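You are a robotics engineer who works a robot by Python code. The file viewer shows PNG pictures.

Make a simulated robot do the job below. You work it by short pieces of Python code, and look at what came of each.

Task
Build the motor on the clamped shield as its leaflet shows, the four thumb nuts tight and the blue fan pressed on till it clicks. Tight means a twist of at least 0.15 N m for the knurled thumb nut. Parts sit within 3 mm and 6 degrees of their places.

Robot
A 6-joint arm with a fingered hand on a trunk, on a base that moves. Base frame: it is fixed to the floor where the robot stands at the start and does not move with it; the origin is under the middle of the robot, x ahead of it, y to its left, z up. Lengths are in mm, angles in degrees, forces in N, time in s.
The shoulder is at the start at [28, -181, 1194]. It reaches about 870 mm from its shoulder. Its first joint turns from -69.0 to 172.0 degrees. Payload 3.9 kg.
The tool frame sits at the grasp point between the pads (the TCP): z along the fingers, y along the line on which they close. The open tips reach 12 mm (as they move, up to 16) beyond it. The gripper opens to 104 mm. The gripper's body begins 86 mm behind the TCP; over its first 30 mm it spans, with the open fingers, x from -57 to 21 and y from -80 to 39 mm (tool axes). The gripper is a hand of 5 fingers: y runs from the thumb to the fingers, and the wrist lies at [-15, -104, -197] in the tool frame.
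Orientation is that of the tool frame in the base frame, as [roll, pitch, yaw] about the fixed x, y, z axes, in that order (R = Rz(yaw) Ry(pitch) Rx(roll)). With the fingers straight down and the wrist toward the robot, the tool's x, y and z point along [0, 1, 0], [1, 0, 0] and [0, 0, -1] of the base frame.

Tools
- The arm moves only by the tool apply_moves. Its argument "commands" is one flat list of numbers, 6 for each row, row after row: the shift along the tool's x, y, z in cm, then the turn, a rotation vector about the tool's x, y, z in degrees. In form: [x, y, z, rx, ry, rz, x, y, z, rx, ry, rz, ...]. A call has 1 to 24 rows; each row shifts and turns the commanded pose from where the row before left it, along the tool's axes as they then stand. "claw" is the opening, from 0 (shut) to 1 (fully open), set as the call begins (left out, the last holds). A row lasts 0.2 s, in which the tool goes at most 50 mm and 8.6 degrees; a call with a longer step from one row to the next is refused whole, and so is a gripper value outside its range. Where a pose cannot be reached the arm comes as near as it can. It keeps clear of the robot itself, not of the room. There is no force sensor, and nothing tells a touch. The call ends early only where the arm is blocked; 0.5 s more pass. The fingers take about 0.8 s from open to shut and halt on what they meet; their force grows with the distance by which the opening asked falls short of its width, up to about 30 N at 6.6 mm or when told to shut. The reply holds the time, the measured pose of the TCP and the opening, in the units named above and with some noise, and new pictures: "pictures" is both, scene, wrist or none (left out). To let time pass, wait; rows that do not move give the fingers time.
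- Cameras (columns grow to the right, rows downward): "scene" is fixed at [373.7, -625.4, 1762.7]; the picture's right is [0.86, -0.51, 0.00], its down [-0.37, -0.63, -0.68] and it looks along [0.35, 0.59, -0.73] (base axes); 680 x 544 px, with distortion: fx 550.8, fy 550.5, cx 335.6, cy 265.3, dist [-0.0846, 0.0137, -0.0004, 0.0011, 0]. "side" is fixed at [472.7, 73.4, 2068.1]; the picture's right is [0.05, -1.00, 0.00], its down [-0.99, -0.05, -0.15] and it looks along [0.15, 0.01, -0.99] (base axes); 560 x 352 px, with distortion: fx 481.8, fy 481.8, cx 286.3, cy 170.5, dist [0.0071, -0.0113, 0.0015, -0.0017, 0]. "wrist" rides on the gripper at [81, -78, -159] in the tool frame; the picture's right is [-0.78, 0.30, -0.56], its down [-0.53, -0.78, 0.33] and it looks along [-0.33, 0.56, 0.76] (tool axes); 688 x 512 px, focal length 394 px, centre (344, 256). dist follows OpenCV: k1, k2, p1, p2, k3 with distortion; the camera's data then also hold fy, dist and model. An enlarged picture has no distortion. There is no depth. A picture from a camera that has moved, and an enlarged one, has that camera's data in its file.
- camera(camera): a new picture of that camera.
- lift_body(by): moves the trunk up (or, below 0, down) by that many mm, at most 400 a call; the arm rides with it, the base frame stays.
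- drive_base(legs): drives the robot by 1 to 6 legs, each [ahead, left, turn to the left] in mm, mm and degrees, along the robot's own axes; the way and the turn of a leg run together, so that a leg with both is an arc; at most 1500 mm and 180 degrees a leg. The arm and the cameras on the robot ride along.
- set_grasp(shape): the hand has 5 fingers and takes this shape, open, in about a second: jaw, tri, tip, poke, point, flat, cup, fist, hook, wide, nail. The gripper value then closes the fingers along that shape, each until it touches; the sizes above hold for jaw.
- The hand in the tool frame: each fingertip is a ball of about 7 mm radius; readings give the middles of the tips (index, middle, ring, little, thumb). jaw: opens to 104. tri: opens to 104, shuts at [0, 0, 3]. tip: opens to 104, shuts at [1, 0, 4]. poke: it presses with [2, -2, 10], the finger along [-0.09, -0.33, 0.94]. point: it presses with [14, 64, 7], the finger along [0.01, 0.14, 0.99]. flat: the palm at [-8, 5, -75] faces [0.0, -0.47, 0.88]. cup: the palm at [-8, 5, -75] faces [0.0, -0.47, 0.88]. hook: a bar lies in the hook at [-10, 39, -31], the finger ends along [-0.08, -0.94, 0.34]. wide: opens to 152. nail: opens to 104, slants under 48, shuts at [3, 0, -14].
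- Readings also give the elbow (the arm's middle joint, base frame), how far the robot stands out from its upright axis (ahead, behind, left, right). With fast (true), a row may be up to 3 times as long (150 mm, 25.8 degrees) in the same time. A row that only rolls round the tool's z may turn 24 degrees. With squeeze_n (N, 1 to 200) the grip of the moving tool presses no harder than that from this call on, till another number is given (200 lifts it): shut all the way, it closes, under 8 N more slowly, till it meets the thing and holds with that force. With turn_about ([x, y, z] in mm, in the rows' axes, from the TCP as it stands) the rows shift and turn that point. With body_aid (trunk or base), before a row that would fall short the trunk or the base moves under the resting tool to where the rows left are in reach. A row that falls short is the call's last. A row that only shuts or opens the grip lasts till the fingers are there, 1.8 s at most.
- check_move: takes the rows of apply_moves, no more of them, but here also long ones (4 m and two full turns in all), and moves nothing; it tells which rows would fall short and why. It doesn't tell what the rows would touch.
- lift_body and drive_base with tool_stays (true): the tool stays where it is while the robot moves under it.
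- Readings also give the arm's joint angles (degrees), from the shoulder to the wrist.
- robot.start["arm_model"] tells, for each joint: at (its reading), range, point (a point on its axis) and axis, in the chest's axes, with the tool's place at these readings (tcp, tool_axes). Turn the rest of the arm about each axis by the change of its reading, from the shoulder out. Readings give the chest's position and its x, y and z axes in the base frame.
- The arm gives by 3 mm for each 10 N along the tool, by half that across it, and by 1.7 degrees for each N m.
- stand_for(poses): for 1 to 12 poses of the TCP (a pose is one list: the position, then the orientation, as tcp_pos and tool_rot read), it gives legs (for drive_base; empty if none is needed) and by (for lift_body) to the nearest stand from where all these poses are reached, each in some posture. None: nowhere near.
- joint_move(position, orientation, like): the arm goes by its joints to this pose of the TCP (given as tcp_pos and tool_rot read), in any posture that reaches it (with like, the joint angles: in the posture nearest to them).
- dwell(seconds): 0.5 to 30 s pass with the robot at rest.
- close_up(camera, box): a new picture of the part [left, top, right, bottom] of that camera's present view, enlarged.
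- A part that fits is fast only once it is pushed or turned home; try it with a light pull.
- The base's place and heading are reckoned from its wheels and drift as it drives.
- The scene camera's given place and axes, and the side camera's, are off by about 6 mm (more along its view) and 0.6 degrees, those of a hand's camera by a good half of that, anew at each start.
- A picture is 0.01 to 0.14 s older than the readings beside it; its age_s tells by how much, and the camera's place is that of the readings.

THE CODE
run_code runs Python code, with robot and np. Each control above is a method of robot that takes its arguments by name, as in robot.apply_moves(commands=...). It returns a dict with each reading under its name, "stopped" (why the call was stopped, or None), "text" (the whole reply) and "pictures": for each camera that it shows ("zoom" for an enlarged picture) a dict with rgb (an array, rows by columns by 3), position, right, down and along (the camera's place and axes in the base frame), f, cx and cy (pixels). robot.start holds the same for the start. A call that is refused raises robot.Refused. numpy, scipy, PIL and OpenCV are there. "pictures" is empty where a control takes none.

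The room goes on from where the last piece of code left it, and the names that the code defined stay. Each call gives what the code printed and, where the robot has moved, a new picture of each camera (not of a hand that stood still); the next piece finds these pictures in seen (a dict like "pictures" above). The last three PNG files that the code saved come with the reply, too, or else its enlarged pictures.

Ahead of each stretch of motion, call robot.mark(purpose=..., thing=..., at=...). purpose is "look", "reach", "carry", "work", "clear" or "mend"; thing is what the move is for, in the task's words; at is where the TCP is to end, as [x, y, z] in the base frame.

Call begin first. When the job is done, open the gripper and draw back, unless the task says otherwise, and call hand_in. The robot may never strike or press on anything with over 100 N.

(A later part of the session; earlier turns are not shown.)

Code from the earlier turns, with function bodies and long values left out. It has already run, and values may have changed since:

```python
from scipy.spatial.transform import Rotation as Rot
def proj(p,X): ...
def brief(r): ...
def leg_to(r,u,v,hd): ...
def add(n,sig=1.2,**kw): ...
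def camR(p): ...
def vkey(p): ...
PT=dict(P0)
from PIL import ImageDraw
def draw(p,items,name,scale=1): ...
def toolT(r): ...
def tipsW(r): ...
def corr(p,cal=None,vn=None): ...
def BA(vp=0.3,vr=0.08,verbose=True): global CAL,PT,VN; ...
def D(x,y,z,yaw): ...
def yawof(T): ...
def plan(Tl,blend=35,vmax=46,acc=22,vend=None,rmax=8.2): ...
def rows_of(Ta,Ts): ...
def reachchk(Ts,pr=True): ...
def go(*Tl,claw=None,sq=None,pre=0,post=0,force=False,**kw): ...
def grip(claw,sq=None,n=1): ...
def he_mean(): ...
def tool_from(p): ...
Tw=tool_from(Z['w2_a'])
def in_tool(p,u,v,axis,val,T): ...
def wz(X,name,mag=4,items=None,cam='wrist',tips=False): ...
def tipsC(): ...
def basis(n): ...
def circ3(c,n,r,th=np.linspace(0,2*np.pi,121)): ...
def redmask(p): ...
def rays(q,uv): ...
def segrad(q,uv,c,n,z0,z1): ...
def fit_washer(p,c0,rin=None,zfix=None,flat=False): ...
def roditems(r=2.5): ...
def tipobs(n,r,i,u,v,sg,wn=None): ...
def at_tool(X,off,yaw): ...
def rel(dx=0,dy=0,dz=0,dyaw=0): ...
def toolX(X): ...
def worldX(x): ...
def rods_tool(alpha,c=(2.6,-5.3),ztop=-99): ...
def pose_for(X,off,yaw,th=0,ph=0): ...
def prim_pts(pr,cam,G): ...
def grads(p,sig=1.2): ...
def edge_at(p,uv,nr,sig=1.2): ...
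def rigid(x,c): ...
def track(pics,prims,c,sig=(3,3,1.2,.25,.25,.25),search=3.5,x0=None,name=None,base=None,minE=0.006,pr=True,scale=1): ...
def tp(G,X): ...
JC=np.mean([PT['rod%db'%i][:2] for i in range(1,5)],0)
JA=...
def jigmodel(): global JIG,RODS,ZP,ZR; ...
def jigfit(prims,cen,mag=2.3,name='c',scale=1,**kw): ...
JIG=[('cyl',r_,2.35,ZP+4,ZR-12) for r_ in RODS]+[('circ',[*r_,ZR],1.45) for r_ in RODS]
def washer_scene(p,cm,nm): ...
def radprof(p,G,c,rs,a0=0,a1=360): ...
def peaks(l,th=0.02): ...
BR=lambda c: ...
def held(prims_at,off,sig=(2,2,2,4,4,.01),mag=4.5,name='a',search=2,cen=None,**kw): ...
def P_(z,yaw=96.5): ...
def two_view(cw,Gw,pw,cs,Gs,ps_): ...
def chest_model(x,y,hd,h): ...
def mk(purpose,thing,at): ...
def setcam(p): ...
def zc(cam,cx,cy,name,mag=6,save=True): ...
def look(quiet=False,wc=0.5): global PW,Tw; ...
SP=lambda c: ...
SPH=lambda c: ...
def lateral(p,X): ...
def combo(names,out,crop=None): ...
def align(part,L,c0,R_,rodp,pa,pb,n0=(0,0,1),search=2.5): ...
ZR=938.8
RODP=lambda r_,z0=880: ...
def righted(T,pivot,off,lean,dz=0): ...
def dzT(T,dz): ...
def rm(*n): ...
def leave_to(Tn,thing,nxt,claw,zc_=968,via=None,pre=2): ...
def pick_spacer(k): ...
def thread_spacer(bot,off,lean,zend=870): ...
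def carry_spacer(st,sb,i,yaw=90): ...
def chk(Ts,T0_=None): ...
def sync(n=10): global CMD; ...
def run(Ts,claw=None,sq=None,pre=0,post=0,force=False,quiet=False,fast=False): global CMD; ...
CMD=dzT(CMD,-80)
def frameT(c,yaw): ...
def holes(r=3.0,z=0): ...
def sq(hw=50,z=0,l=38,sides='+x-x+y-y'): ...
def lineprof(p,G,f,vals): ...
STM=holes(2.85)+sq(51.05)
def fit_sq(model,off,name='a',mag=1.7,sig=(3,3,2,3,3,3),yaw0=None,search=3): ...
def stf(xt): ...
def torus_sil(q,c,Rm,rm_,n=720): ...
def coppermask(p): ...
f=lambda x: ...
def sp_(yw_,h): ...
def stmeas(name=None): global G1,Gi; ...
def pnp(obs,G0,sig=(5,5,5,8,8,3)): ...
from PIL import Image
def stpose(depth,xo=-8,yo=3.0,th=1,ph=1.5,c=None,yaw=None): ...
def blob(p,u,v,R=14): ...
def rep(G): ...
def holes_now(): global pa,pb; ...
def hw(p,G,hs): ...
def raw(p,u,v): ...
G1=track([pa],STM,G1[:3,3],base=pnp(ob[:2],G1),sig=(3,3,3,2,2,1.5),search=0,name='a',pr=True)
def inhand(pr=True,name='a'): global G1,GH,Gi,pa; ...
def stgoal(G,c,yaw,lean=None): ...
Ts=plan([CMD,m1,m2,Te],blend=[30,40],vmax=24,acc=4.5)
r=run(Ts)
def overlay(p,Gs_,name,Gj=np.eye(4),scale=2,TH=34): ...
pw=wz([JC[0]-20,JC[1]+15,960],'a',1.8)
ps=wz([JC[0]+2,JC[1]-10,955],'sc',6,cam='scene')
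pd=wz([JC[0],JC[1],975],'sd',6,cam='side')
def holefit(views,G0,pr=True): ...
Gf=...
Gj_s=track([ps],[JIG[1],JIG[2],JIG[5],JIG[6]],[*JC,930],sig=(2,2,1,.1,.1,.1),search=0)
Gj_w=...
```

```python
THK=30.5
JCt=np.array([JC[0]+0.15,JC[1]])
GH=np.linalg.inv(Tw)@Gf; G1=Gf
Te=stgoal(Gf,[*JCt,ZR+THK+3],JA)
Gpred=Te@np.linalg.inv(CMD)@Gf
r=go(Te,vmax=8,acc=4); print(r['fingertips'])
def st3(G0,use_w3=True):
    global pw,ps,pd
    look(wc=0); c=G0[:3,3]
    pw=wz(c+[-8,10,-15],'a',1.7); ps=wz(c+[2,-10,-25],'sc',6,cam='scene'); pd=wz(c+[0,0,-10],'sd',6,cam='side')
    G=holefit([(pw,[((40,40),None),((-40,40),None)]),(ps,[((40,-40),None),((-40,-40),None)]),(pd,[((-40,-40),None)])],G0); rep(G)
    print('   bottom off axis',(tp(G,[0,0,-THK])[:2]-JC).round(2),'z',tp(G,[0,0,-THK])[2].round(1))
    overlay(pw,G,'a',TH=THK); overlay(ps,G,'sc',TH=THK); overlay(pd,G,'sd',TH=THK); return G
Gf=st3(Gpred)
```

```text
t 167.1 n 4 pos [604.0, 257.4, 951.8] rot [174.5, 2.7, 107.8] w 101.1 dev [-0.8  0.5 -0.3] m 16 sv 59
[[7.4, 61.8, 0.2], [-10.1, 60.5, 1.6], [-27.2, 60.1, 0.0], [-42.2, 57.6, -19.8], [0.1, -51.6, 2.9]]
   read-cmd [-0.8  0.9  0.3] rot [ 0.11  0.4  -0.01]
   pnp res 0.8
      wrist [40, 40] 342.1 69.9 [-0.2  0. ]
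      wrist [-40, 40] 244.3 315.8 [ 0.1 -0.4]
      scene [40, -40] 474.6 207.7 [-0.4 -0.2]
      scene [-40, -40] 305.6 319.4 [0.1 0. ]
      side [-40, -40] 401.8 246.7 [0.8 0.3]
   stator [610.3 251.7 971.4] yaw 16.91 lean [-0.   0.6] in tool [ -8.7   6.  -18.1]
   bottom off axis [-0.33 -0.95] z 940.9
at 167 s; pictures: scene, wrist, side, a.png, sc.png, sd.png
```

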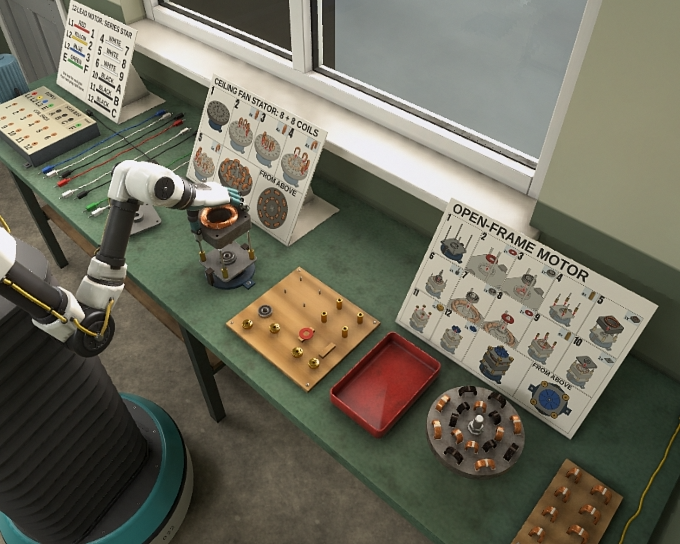

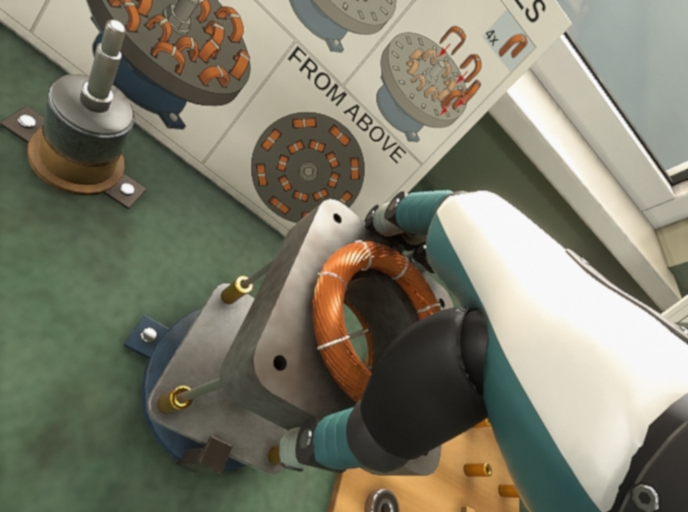

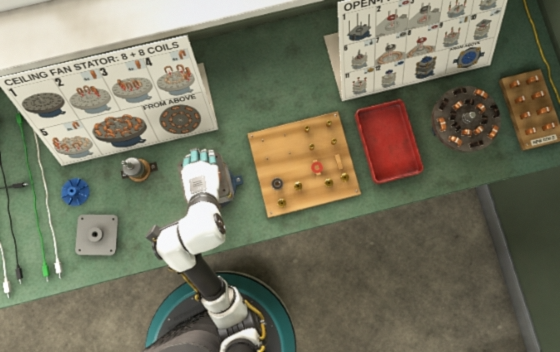

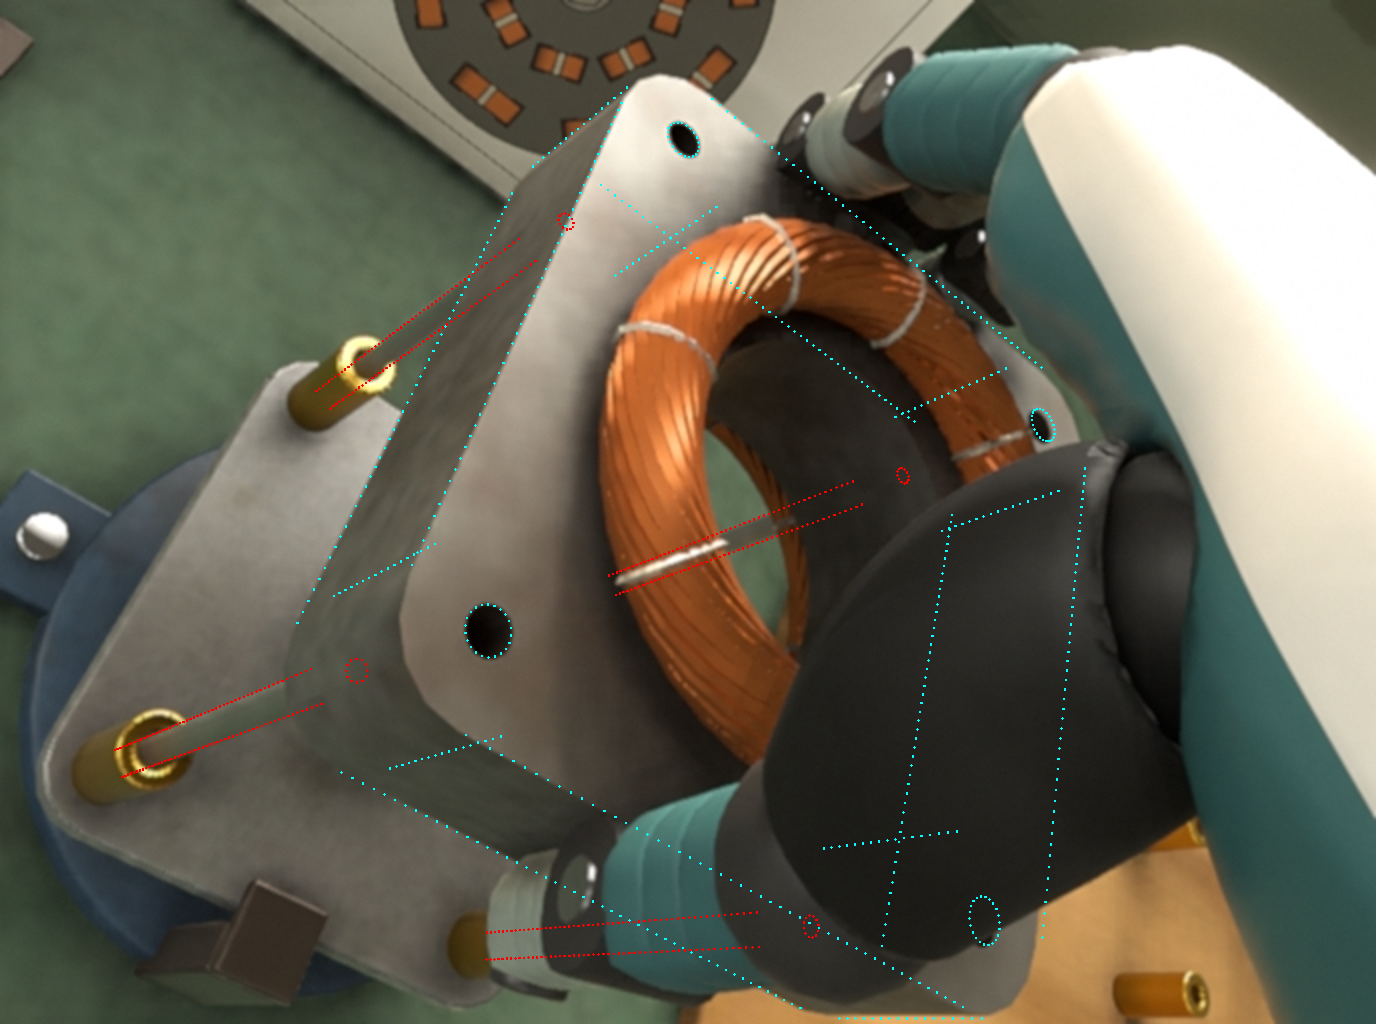

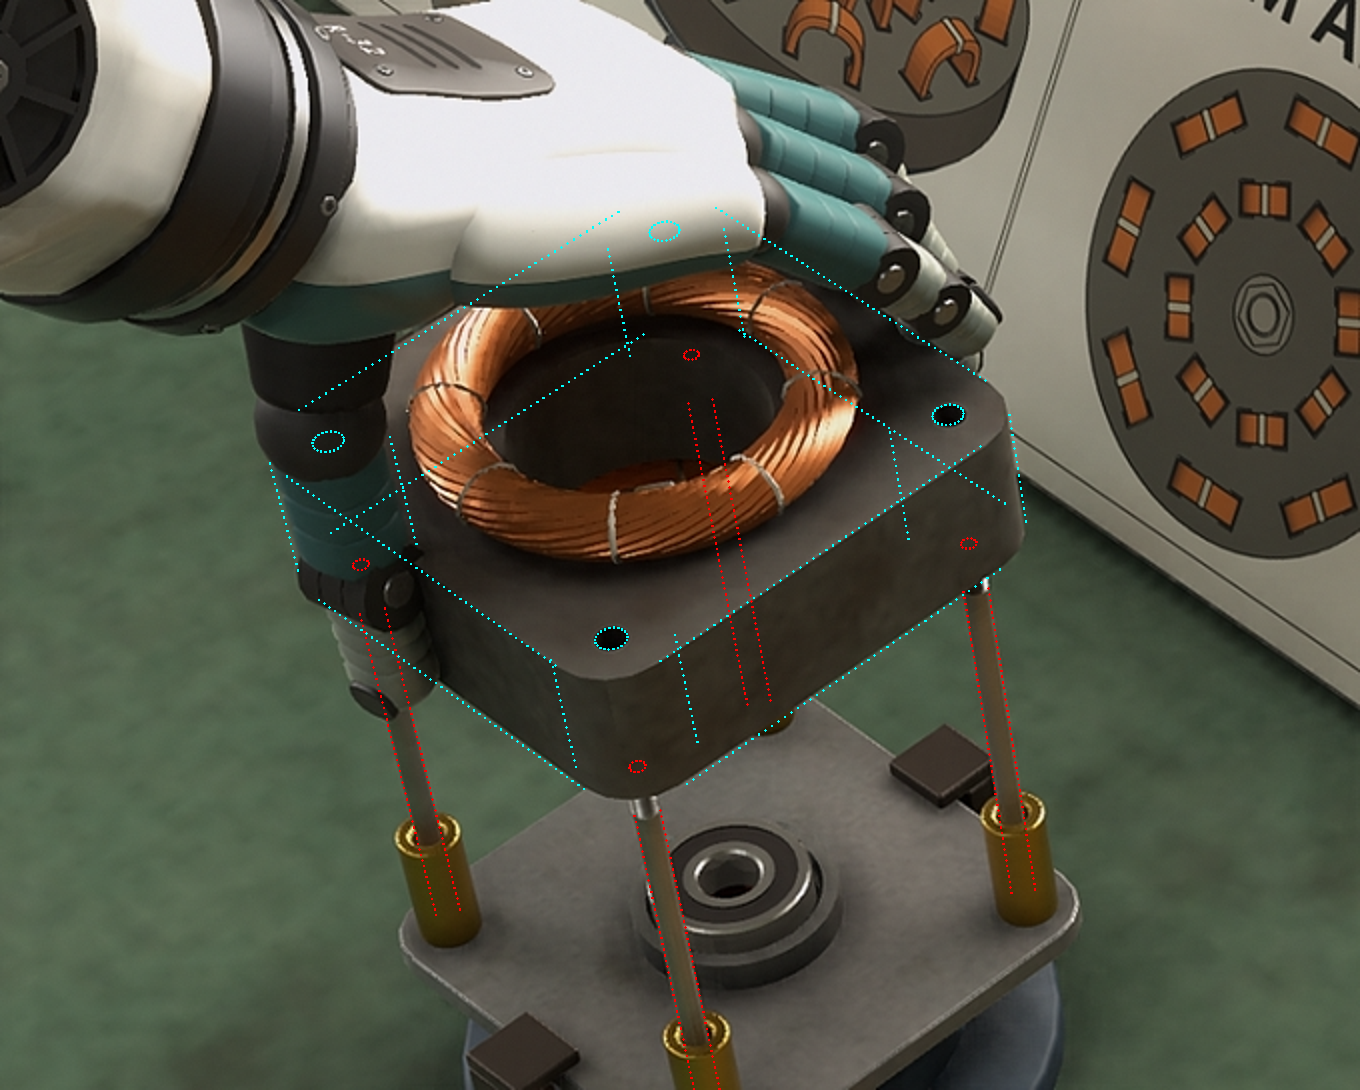

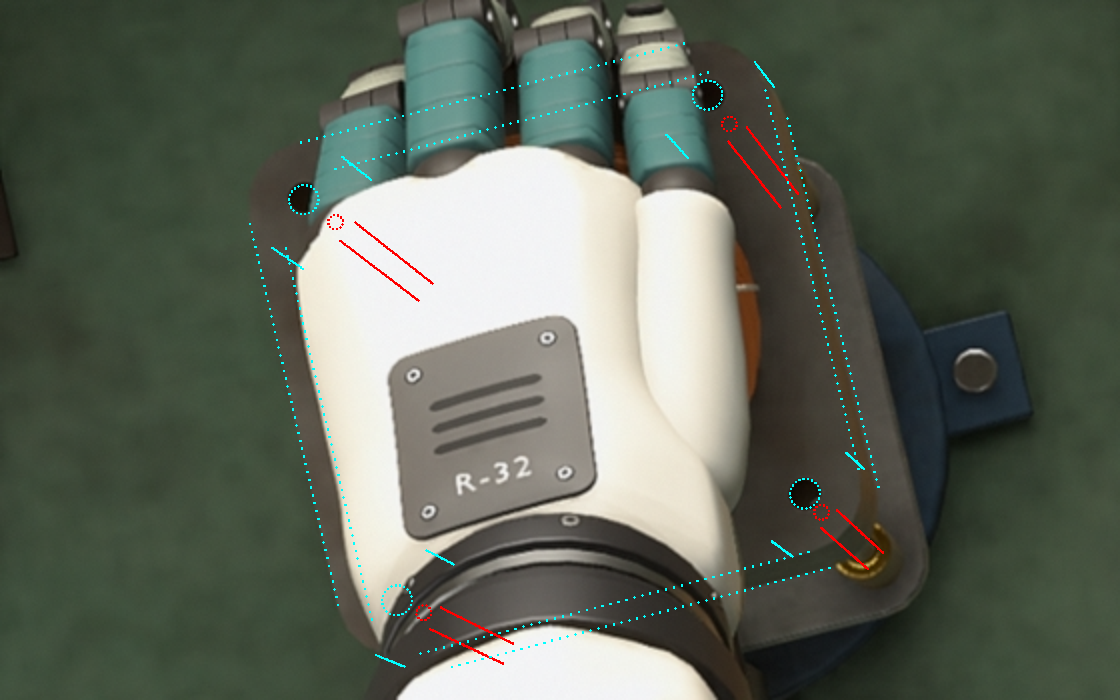

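```python
Tc=righted(CMD,tp(Gf,[0,0,-THK]),[-0.45,-0.8],np.radians([0.05,0.4]),-0.3)
Rz=np.eye(4); Rz[:3,:3]=Rot.from_euler('z',-0.3,degrees=True).as_matrix(); c3=np.array([*JC,0]); Rz[:3,3]=c3-Rz[:3,:3]@c3; Tc=Rz@Tc
Ts=[Tc,dzT(Tc,-1),dzT(Tc,-2.5),dzT(Tc,-4.5),dzT(Tc,-7),dzT(Tc,-10),dzT(Tc,-12)]
Gpred=Ts[-1]@np.linalg.inv(CMD)@Gf
r=run(Ts); print(r['fingertips'])
Gf=st3(Gpred)
```

```text
t 168.8 n 7 pos [604.5, 258.4, 939.0] rot [174.0, 2.4, 107.2] w 101.1 dev [-0.7  0.8 -0.8] m 18 sv 63
[[7.4, 61.8, 0.2], [-10.1, 60.5, 1.6], [-27.2, 60.1, 0.0], [-42.2, 57.6, -19.8], [0.1, -51.6, 2.9]]
   read-cmd [-0.2  1.1 -0.5] rot [ 0.11  0.06 -0.24]
   pnp res 0.3
      wrist [40, 40] 341.7 64.7 [ 0.2 -0.2]
      wrist [-40, 40] 244.1 310.8 [-0.2  0.1]
      scene [40, -40] 472.2 206.9 [-0.1  0.3]
      scene [-40, -40] 303.1 318.9 [ 0.  -0.3]
      side [-40, -40] 397.3 247.6 [ 0.3 -0.2]
   stator [610.3 252.5 959. ] yaw 16.21 lean [ 0.  -0.1] in tool [ -8.3   5.2 -18.9]
   bottom off axis [-0.36  0.31] z 928.5
at 169 s; pictures: scene, wrist, side, a.png, sc.png, sd.png
```

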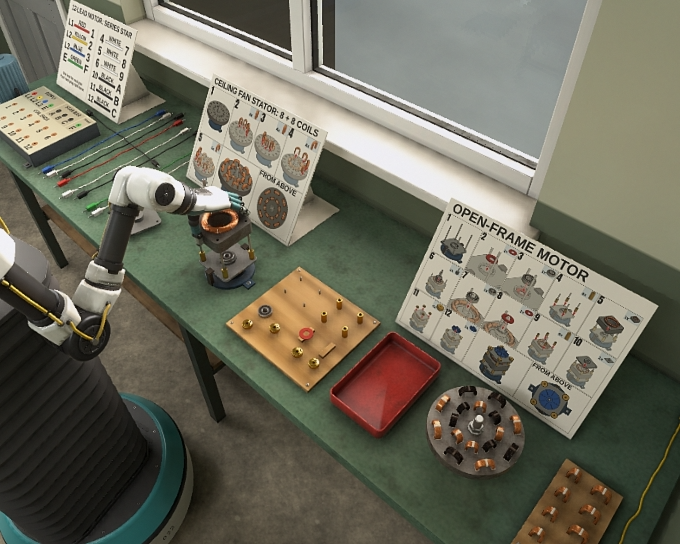

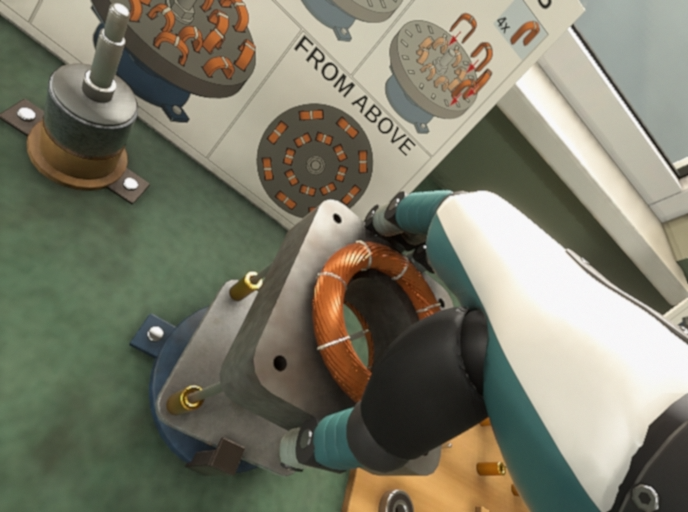

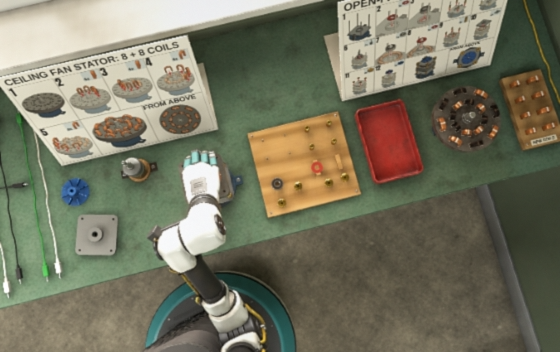

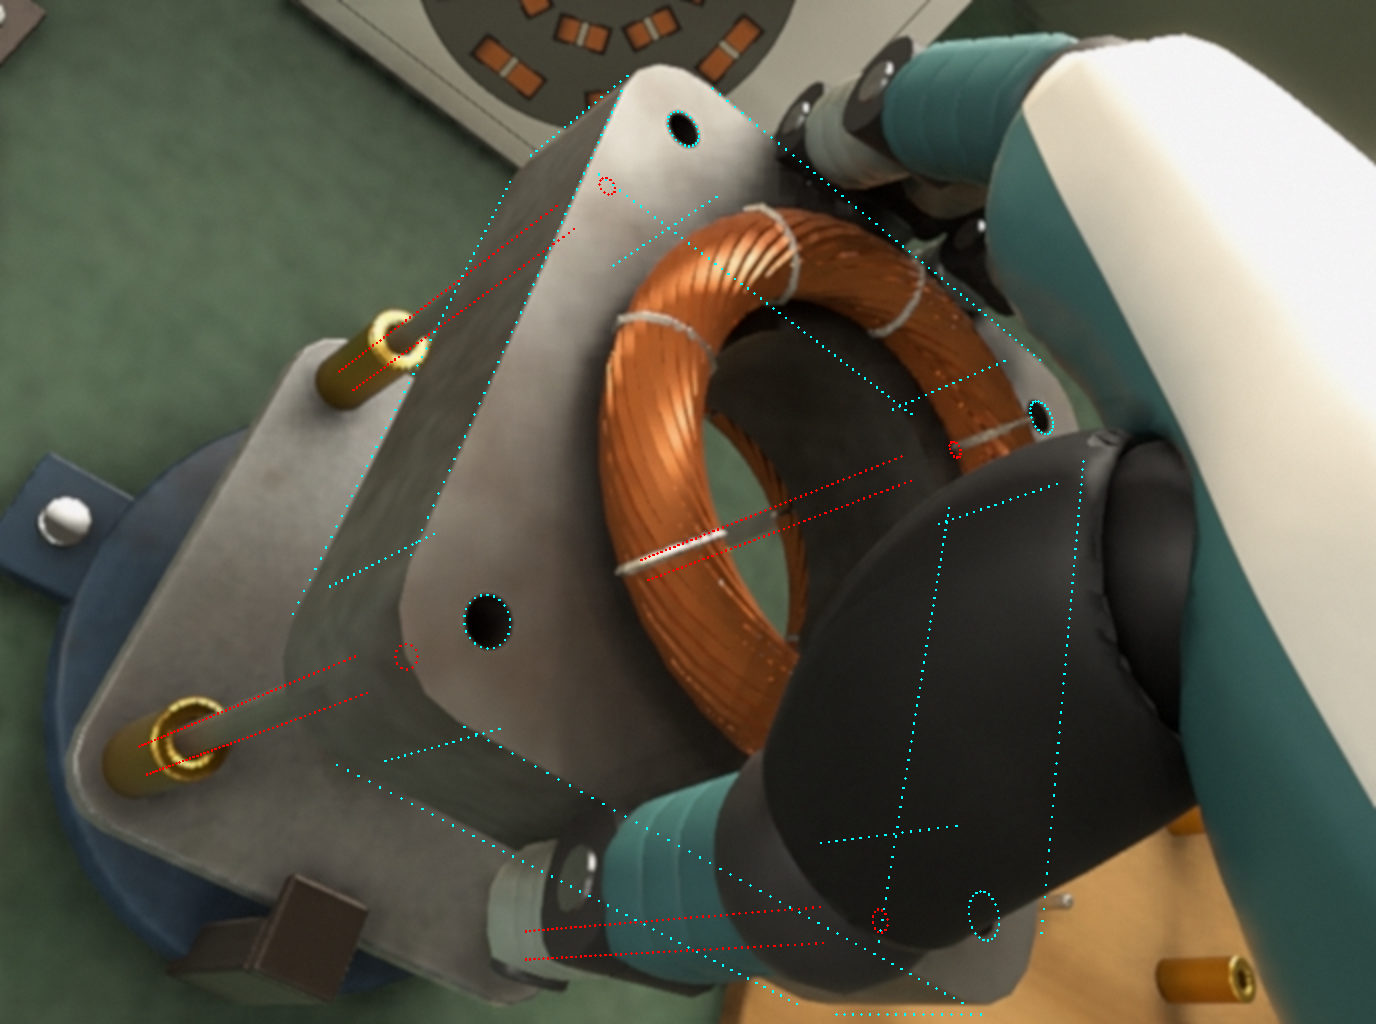

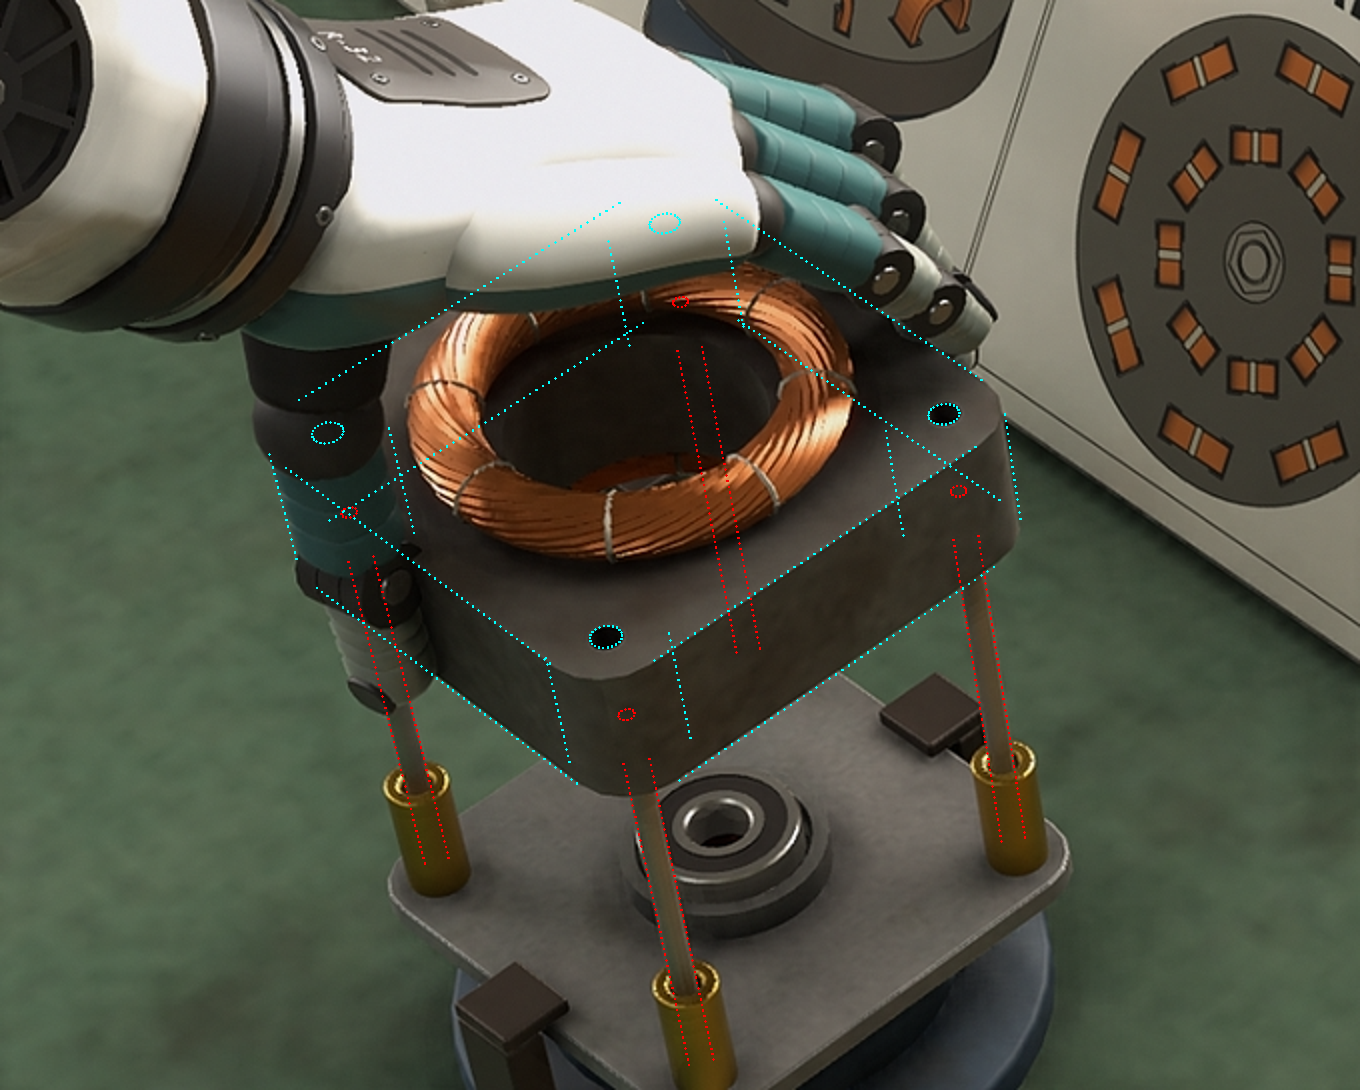

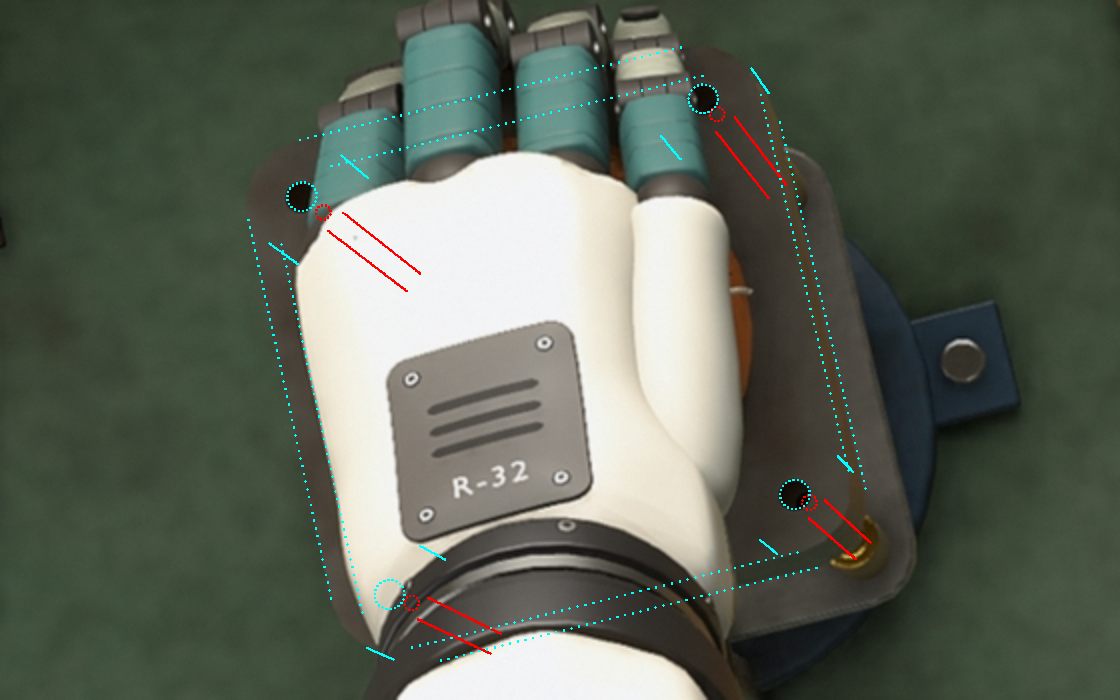

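```python
Te=rel(0.15,-0.1,-42); Gpred=Te@np.linalg.inv(CMD)@Gf
r=go(Te,vmax=9,acc=4,vend=2.5); print(r['fingertips'])
look(wc=0); c=Gpred[:3,3]
pw=wz(c+[-8,10,-15],'a',1.7); ps=wz(c+[2,-10,-5],'sc',6,cam='scene'); pd=wz(c+[0,0,0],'sd',6,cam='side')
overlay(ps,Gpred,'sc',TH=THK)
```

```text
t 170.8 n 8 pos [604.3, 258.2, 898.0] rot [174.0, 2.5, 107.3] w 100.9 dev [-1.1  0.7  0.2] m 19 sv 66
[[7.4, 61.8, 0.2], [-10.1, 60.5, 1.6], [-27.2, 60.1, 0.0], [-42.1, 58.7, -21.1], [0.1, -51.6, 2.9]]
   read-cmd [-1.1  1.   0.3] rot [ 0.06  0.03 -0.18]
at 171 s; pictures: scene, wrist, side, a.png, sd.png, sc.png
```

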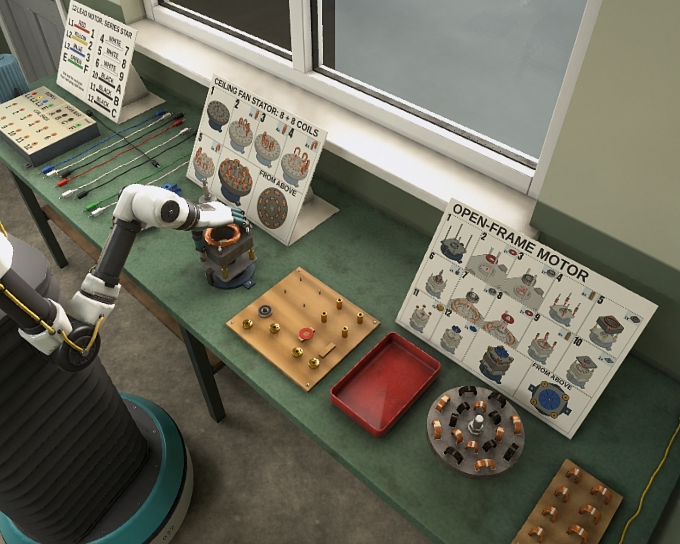

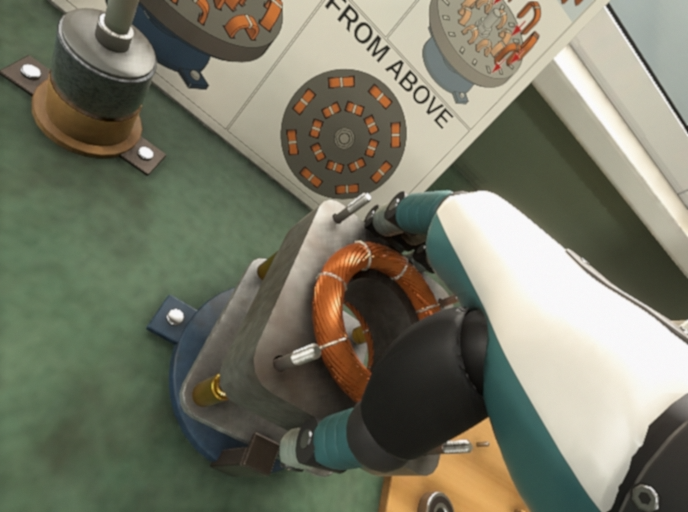

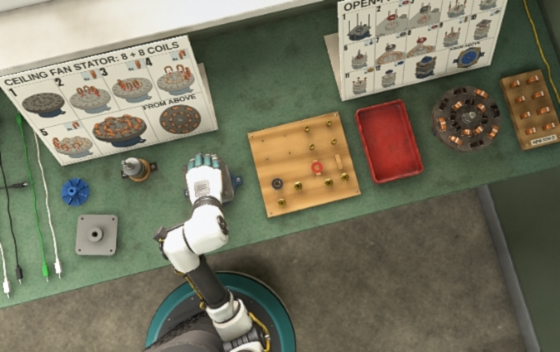

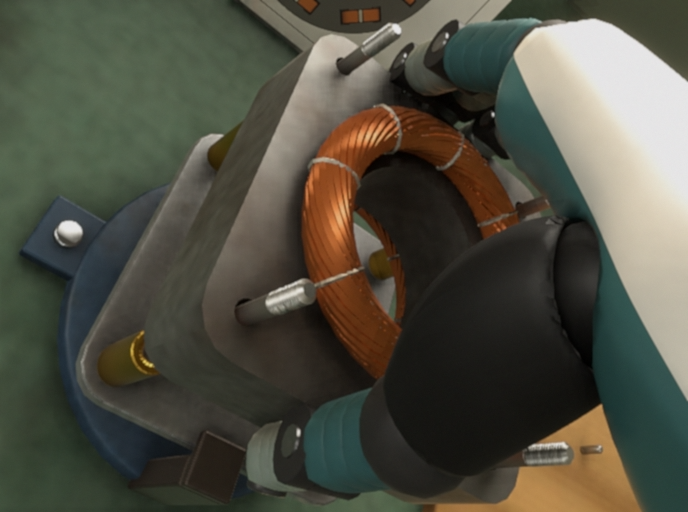

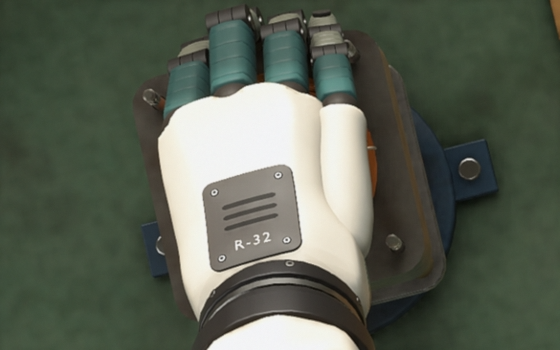

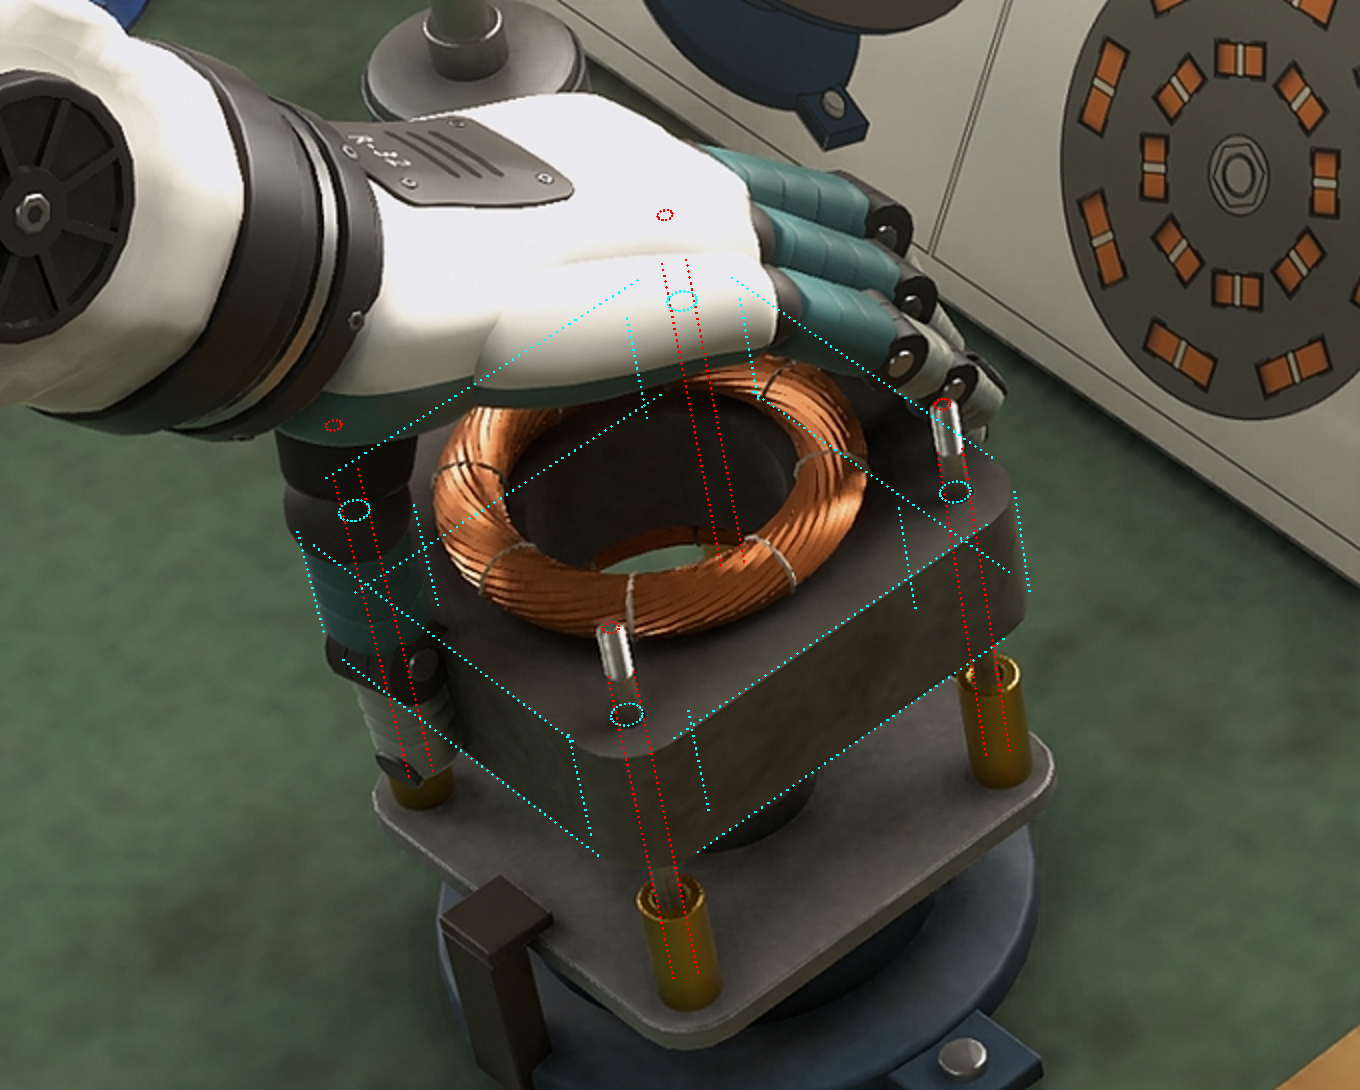

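```python
Te=rel(0,0,-10); Gpred=Te@np.linalg.inv(CMD)@Gpred
r=go(Te,vmax=4,acc=3); print(r['fingertips'])
dz=r['tcp_pos'][2]-CMD[2,3]
if dz<3:
    Te=rel(0,0,-11); Gpred=Te@np.linalg.inv(CMD)@Gpred
    r=go(Te,vmax=4,acc=3,vend=1.5); print(r['fingertips'])
look(wc=0); c=Gpred[:3,3]; print(c)
pw=wz(c+[-8,10,-15],'a',1.7); ps=wz(c+[2,-10,-5],'sc',6,cam='scene')
overlay(ps,Gpred,'sc',TH=THK)
```

```text
t 171.7 n 4 pos [604.0, 258.0, 888.7] rot [174.1, 2.7, 107.6] w 100.6 dev [-1.4  0.5  0.9] m 23 sv 75
[[7.4, 61.8, 0.2], [-9.9, 58.8, 3.1], [-27.2, 60.1, 0.0], [-41.2, 59.6, -20.8], [0.1, -51.6, 2.9]]
t 173.0 n 5 pos [604.5, 258.1, 878.9] rot [174.0, 2.9, 107.5] w 100.6 dev [-0.9  0.6  2.1] m 24 sv 77
[[7.4, 61.8, 0.2], [-10.9, 59.5, 3.2], [-27.2, 60.1, 0.0], [-41.2, 58.4, -20.6], [0.1, -51.6, 2.9]]
   read-cmd [-0.6  0.3  1.6] rot [-0.37 -0.08  0.08]
[610.48 252.41 895.96]
at 173 s; pictures: scene, wrist, side, a.png, sc.png
```

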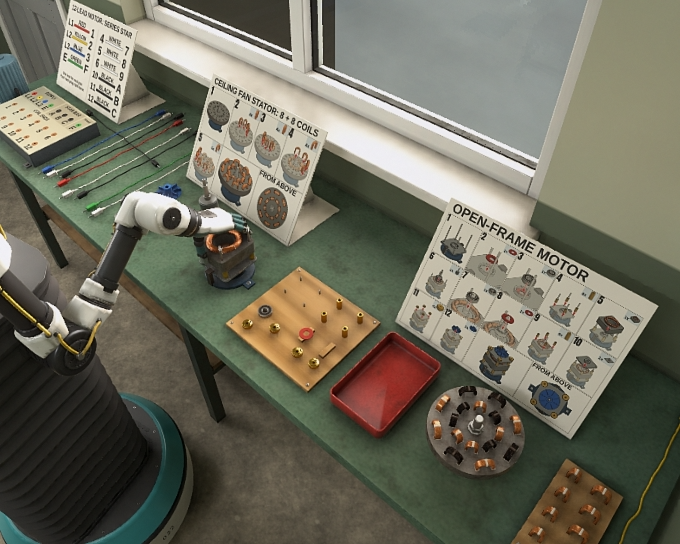

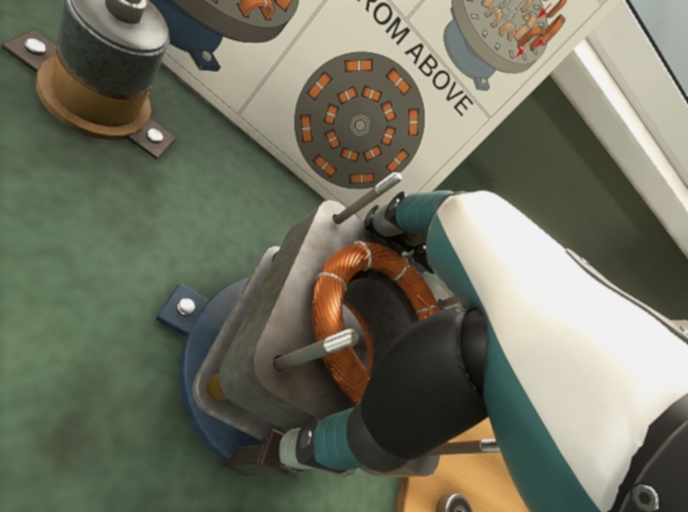

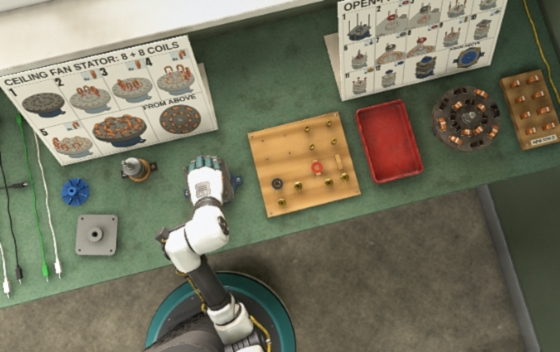

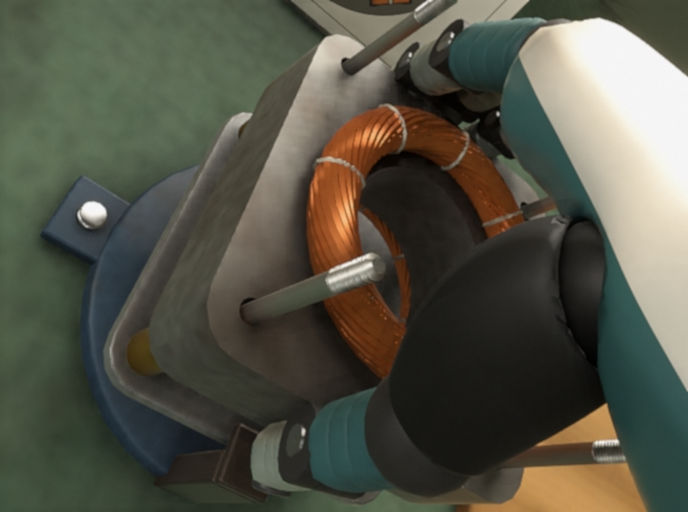

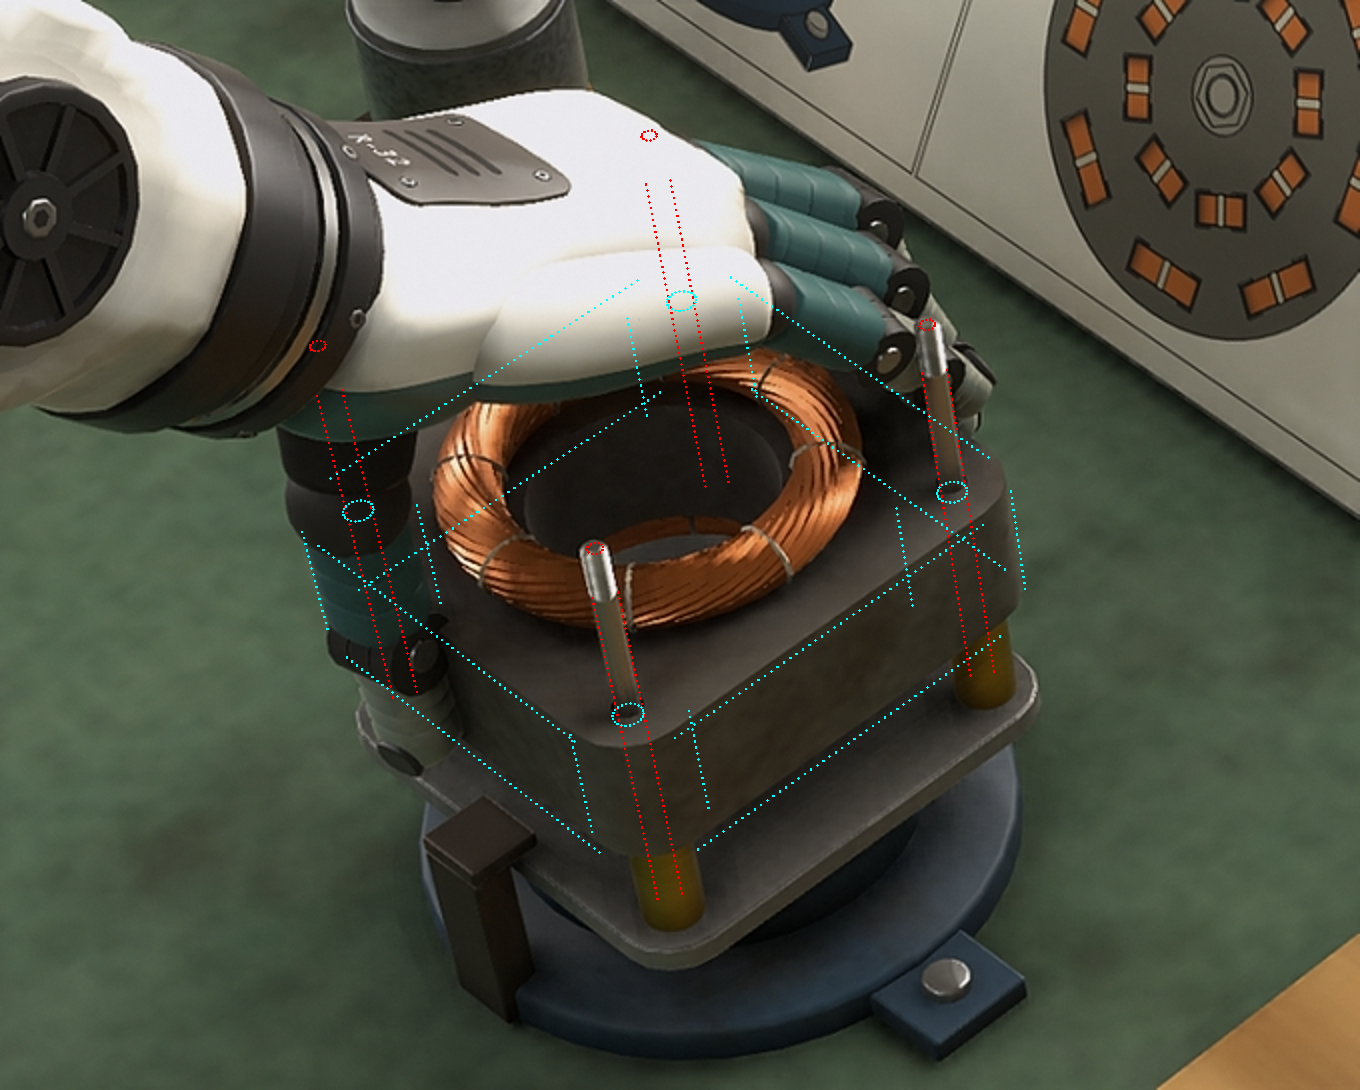

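```python
RT=np.array(PT['rotor']) if 'rotor' in PT else None
print({k:np.round(v,1).tolist() for k,v in PT.items()})
RT=np.array([646.5,451.0,930.5])
p1=wz(RT-[0,0,55],'sc',6,cam='scene'); p2=wz(RT-[0,0,55],'sd',6,cam='side')
p3=zc('scene',470,290,'l1',5); 
```

```text
{'st1': [883.7, 154.5, 843.3], 'st2': [905.3, 77.5, 843.3], 'st3': [828.0, 56.0, 843.3], 'st4': [806.6, 132.9, 843.3], 'rod1t': [637.8, 302.0, 939.3], 'rod2t': [660.4, 225.3, 939.3], 'rod3t': [583.6, 202.5, 939.3], 'rod4t': [560.9, 279.2, 939.3], 'rod1b': [637.8, 302.0, 841.7], 'rod2b': [660.4, 225.3, 841.7], 'rod3b': [583.6, 202.5, 841.7], 'rod4b': [560.9, 279.2, 841.7], 'seat': [610.5, 252.3, 846.8], 'jigscrew': [630.2, 187.0, 810.4], 'brA': [622.6, 84.8, 820.7], 'brB': [666.7, 32.0, 820.7], 'nut1': [572.6, 70.8, 823.8], 'nut2': [618.2, 30.6, 823.8], 'nut3': [629.7, -49.3, 823.8], 'nut4': [645.4, -90.6, 823.8], 'wA': [669.6, -16.7, 820.5], 'wB': [686.5, -74.3, 820.5], 'sp1': [736.4, 127.8, 837.0], 'sp2': [753.5, 70.3, 837.0], 'sp3': [770.4, 12.9, 837.0], 'sp4': [787.3, -44.8, 837.0], 'sp5': [688.5, 113.7, 837.0], 'sp6': [705.4, 56.5, 837.0], 'sp7': [722.4, -1.2, 837.0], 'sp8': [739.4, -58.9, 837.0], 'bs1': [546.9, 98.2, 812.3], 'bs3': [813.7, -63.2, 812.3], 'fan': [583.3, 612.2, 825.6], 'rotor': [646.5, 451.0, 930.5], 'top': [474.7, 542.1, 825.1], 'th1': [513.9, 582.9, 813.5], 'th2': [515.6, 502.9, 813.5], 'th3': [435.6, 501.1, 813.5], 'th4': [434.0, 581.2, 813.5]}
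at 173 s; pictures: sc.png, sd.png, l1.png
```

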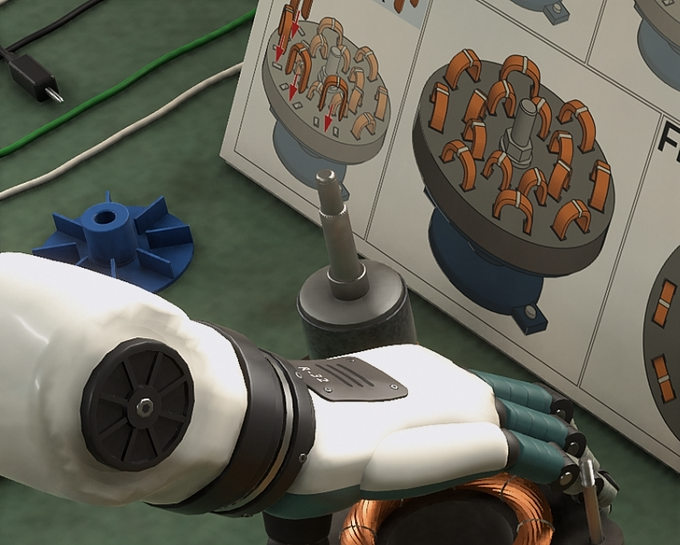

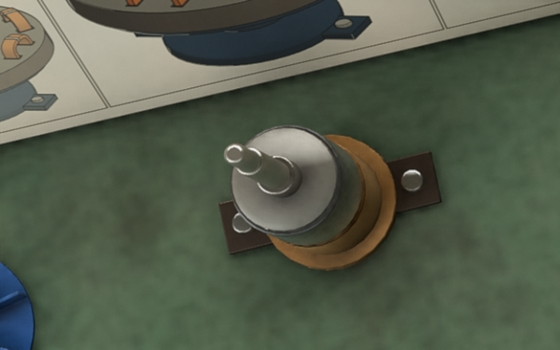

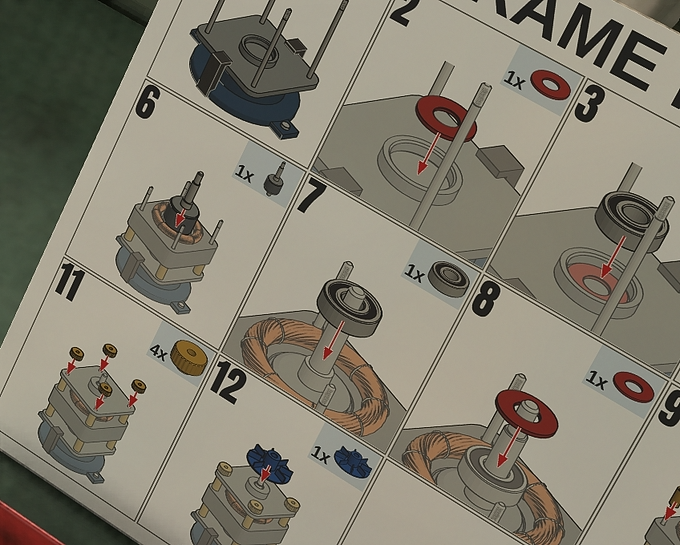

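```python
def hz_at(p,xy,u,v):
    q=corr(p,None,{}); zz=np.arange(780,1100,0.05); uv=proj(q,np.c_[np.tile(xy[:2],(len(zz),1)),zz]); e=np.linalg.norm(uv-[u,v],axis=1); j=e.argmin()
    return round(zz[j],1),round(e[j],1),round(q['f']/((np.array([*xy[:2],zz[j]])-q['position'])@q['along']),2)
for nm,u,v in [('top',325.5,175),('step',334,210),('collar',346.5,272),('body',353,292)]: print(nm,hz_at(p1,RT,u,v))
def ROT(c,n=None):
    x,y,z=c
    return [('circ',[x,y,z],3.2),('cyl',[x,y],4.5,z-17,z-2),('cyl',[x,y],6,z-50,z-22),('cyl',[x,y],8,z-63,z-56),('circ',[x,y,z-54],8),('circ',[x,y,z-64],22),('cyl',[x,y],24,z-95,z-68)]
def ov(p,prims,name,G=np.eye(4),scale=2,box=None,more=()):
    q=corr(p,None,{}); im=Image.fromarray(p['rgb']); im=im.resize((im.width*scale,im.height*scale),Image.BICUBIC); d=ImageDraw.Draw(im)
    for pr,G_,col in [(prims,G,'cyan')]+list(more):
        for a in pr:
            for uv in proj(q,prim_pts(a,q['position'],G_)[0])*scale: d.ellipse([uv[0]-1,uv[1]-1,uv[0]+.5,uv[1]+.5],fill=col)
    if box: im=im.crop([b*scale for b in box])
    im.save(name+'.png')
ov(p1,ROT(RT),'sc',scale=4,box=(250,150,460,370)); ov(p2,ROT(RT),'sd',scale=4,box=(200,100,420,290))
pw=wz(RT-[0,0,90],'a',3); ov(pw,ROT(RT),'a')
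```

```text
top (np.float64(930.6), np.float64(0.5), np.float64(2.39))
step (np.float64(912.0), np.float64(0.4), np.float64(2.36))
collar (np.float64(878.4), np.float64(0.6), np.float64(2.32))
body (np.float64(867.0), np.float64(1.5), np.float64(2.31))
at 173 s; pictures: sc.png, sd.png, a.png
```

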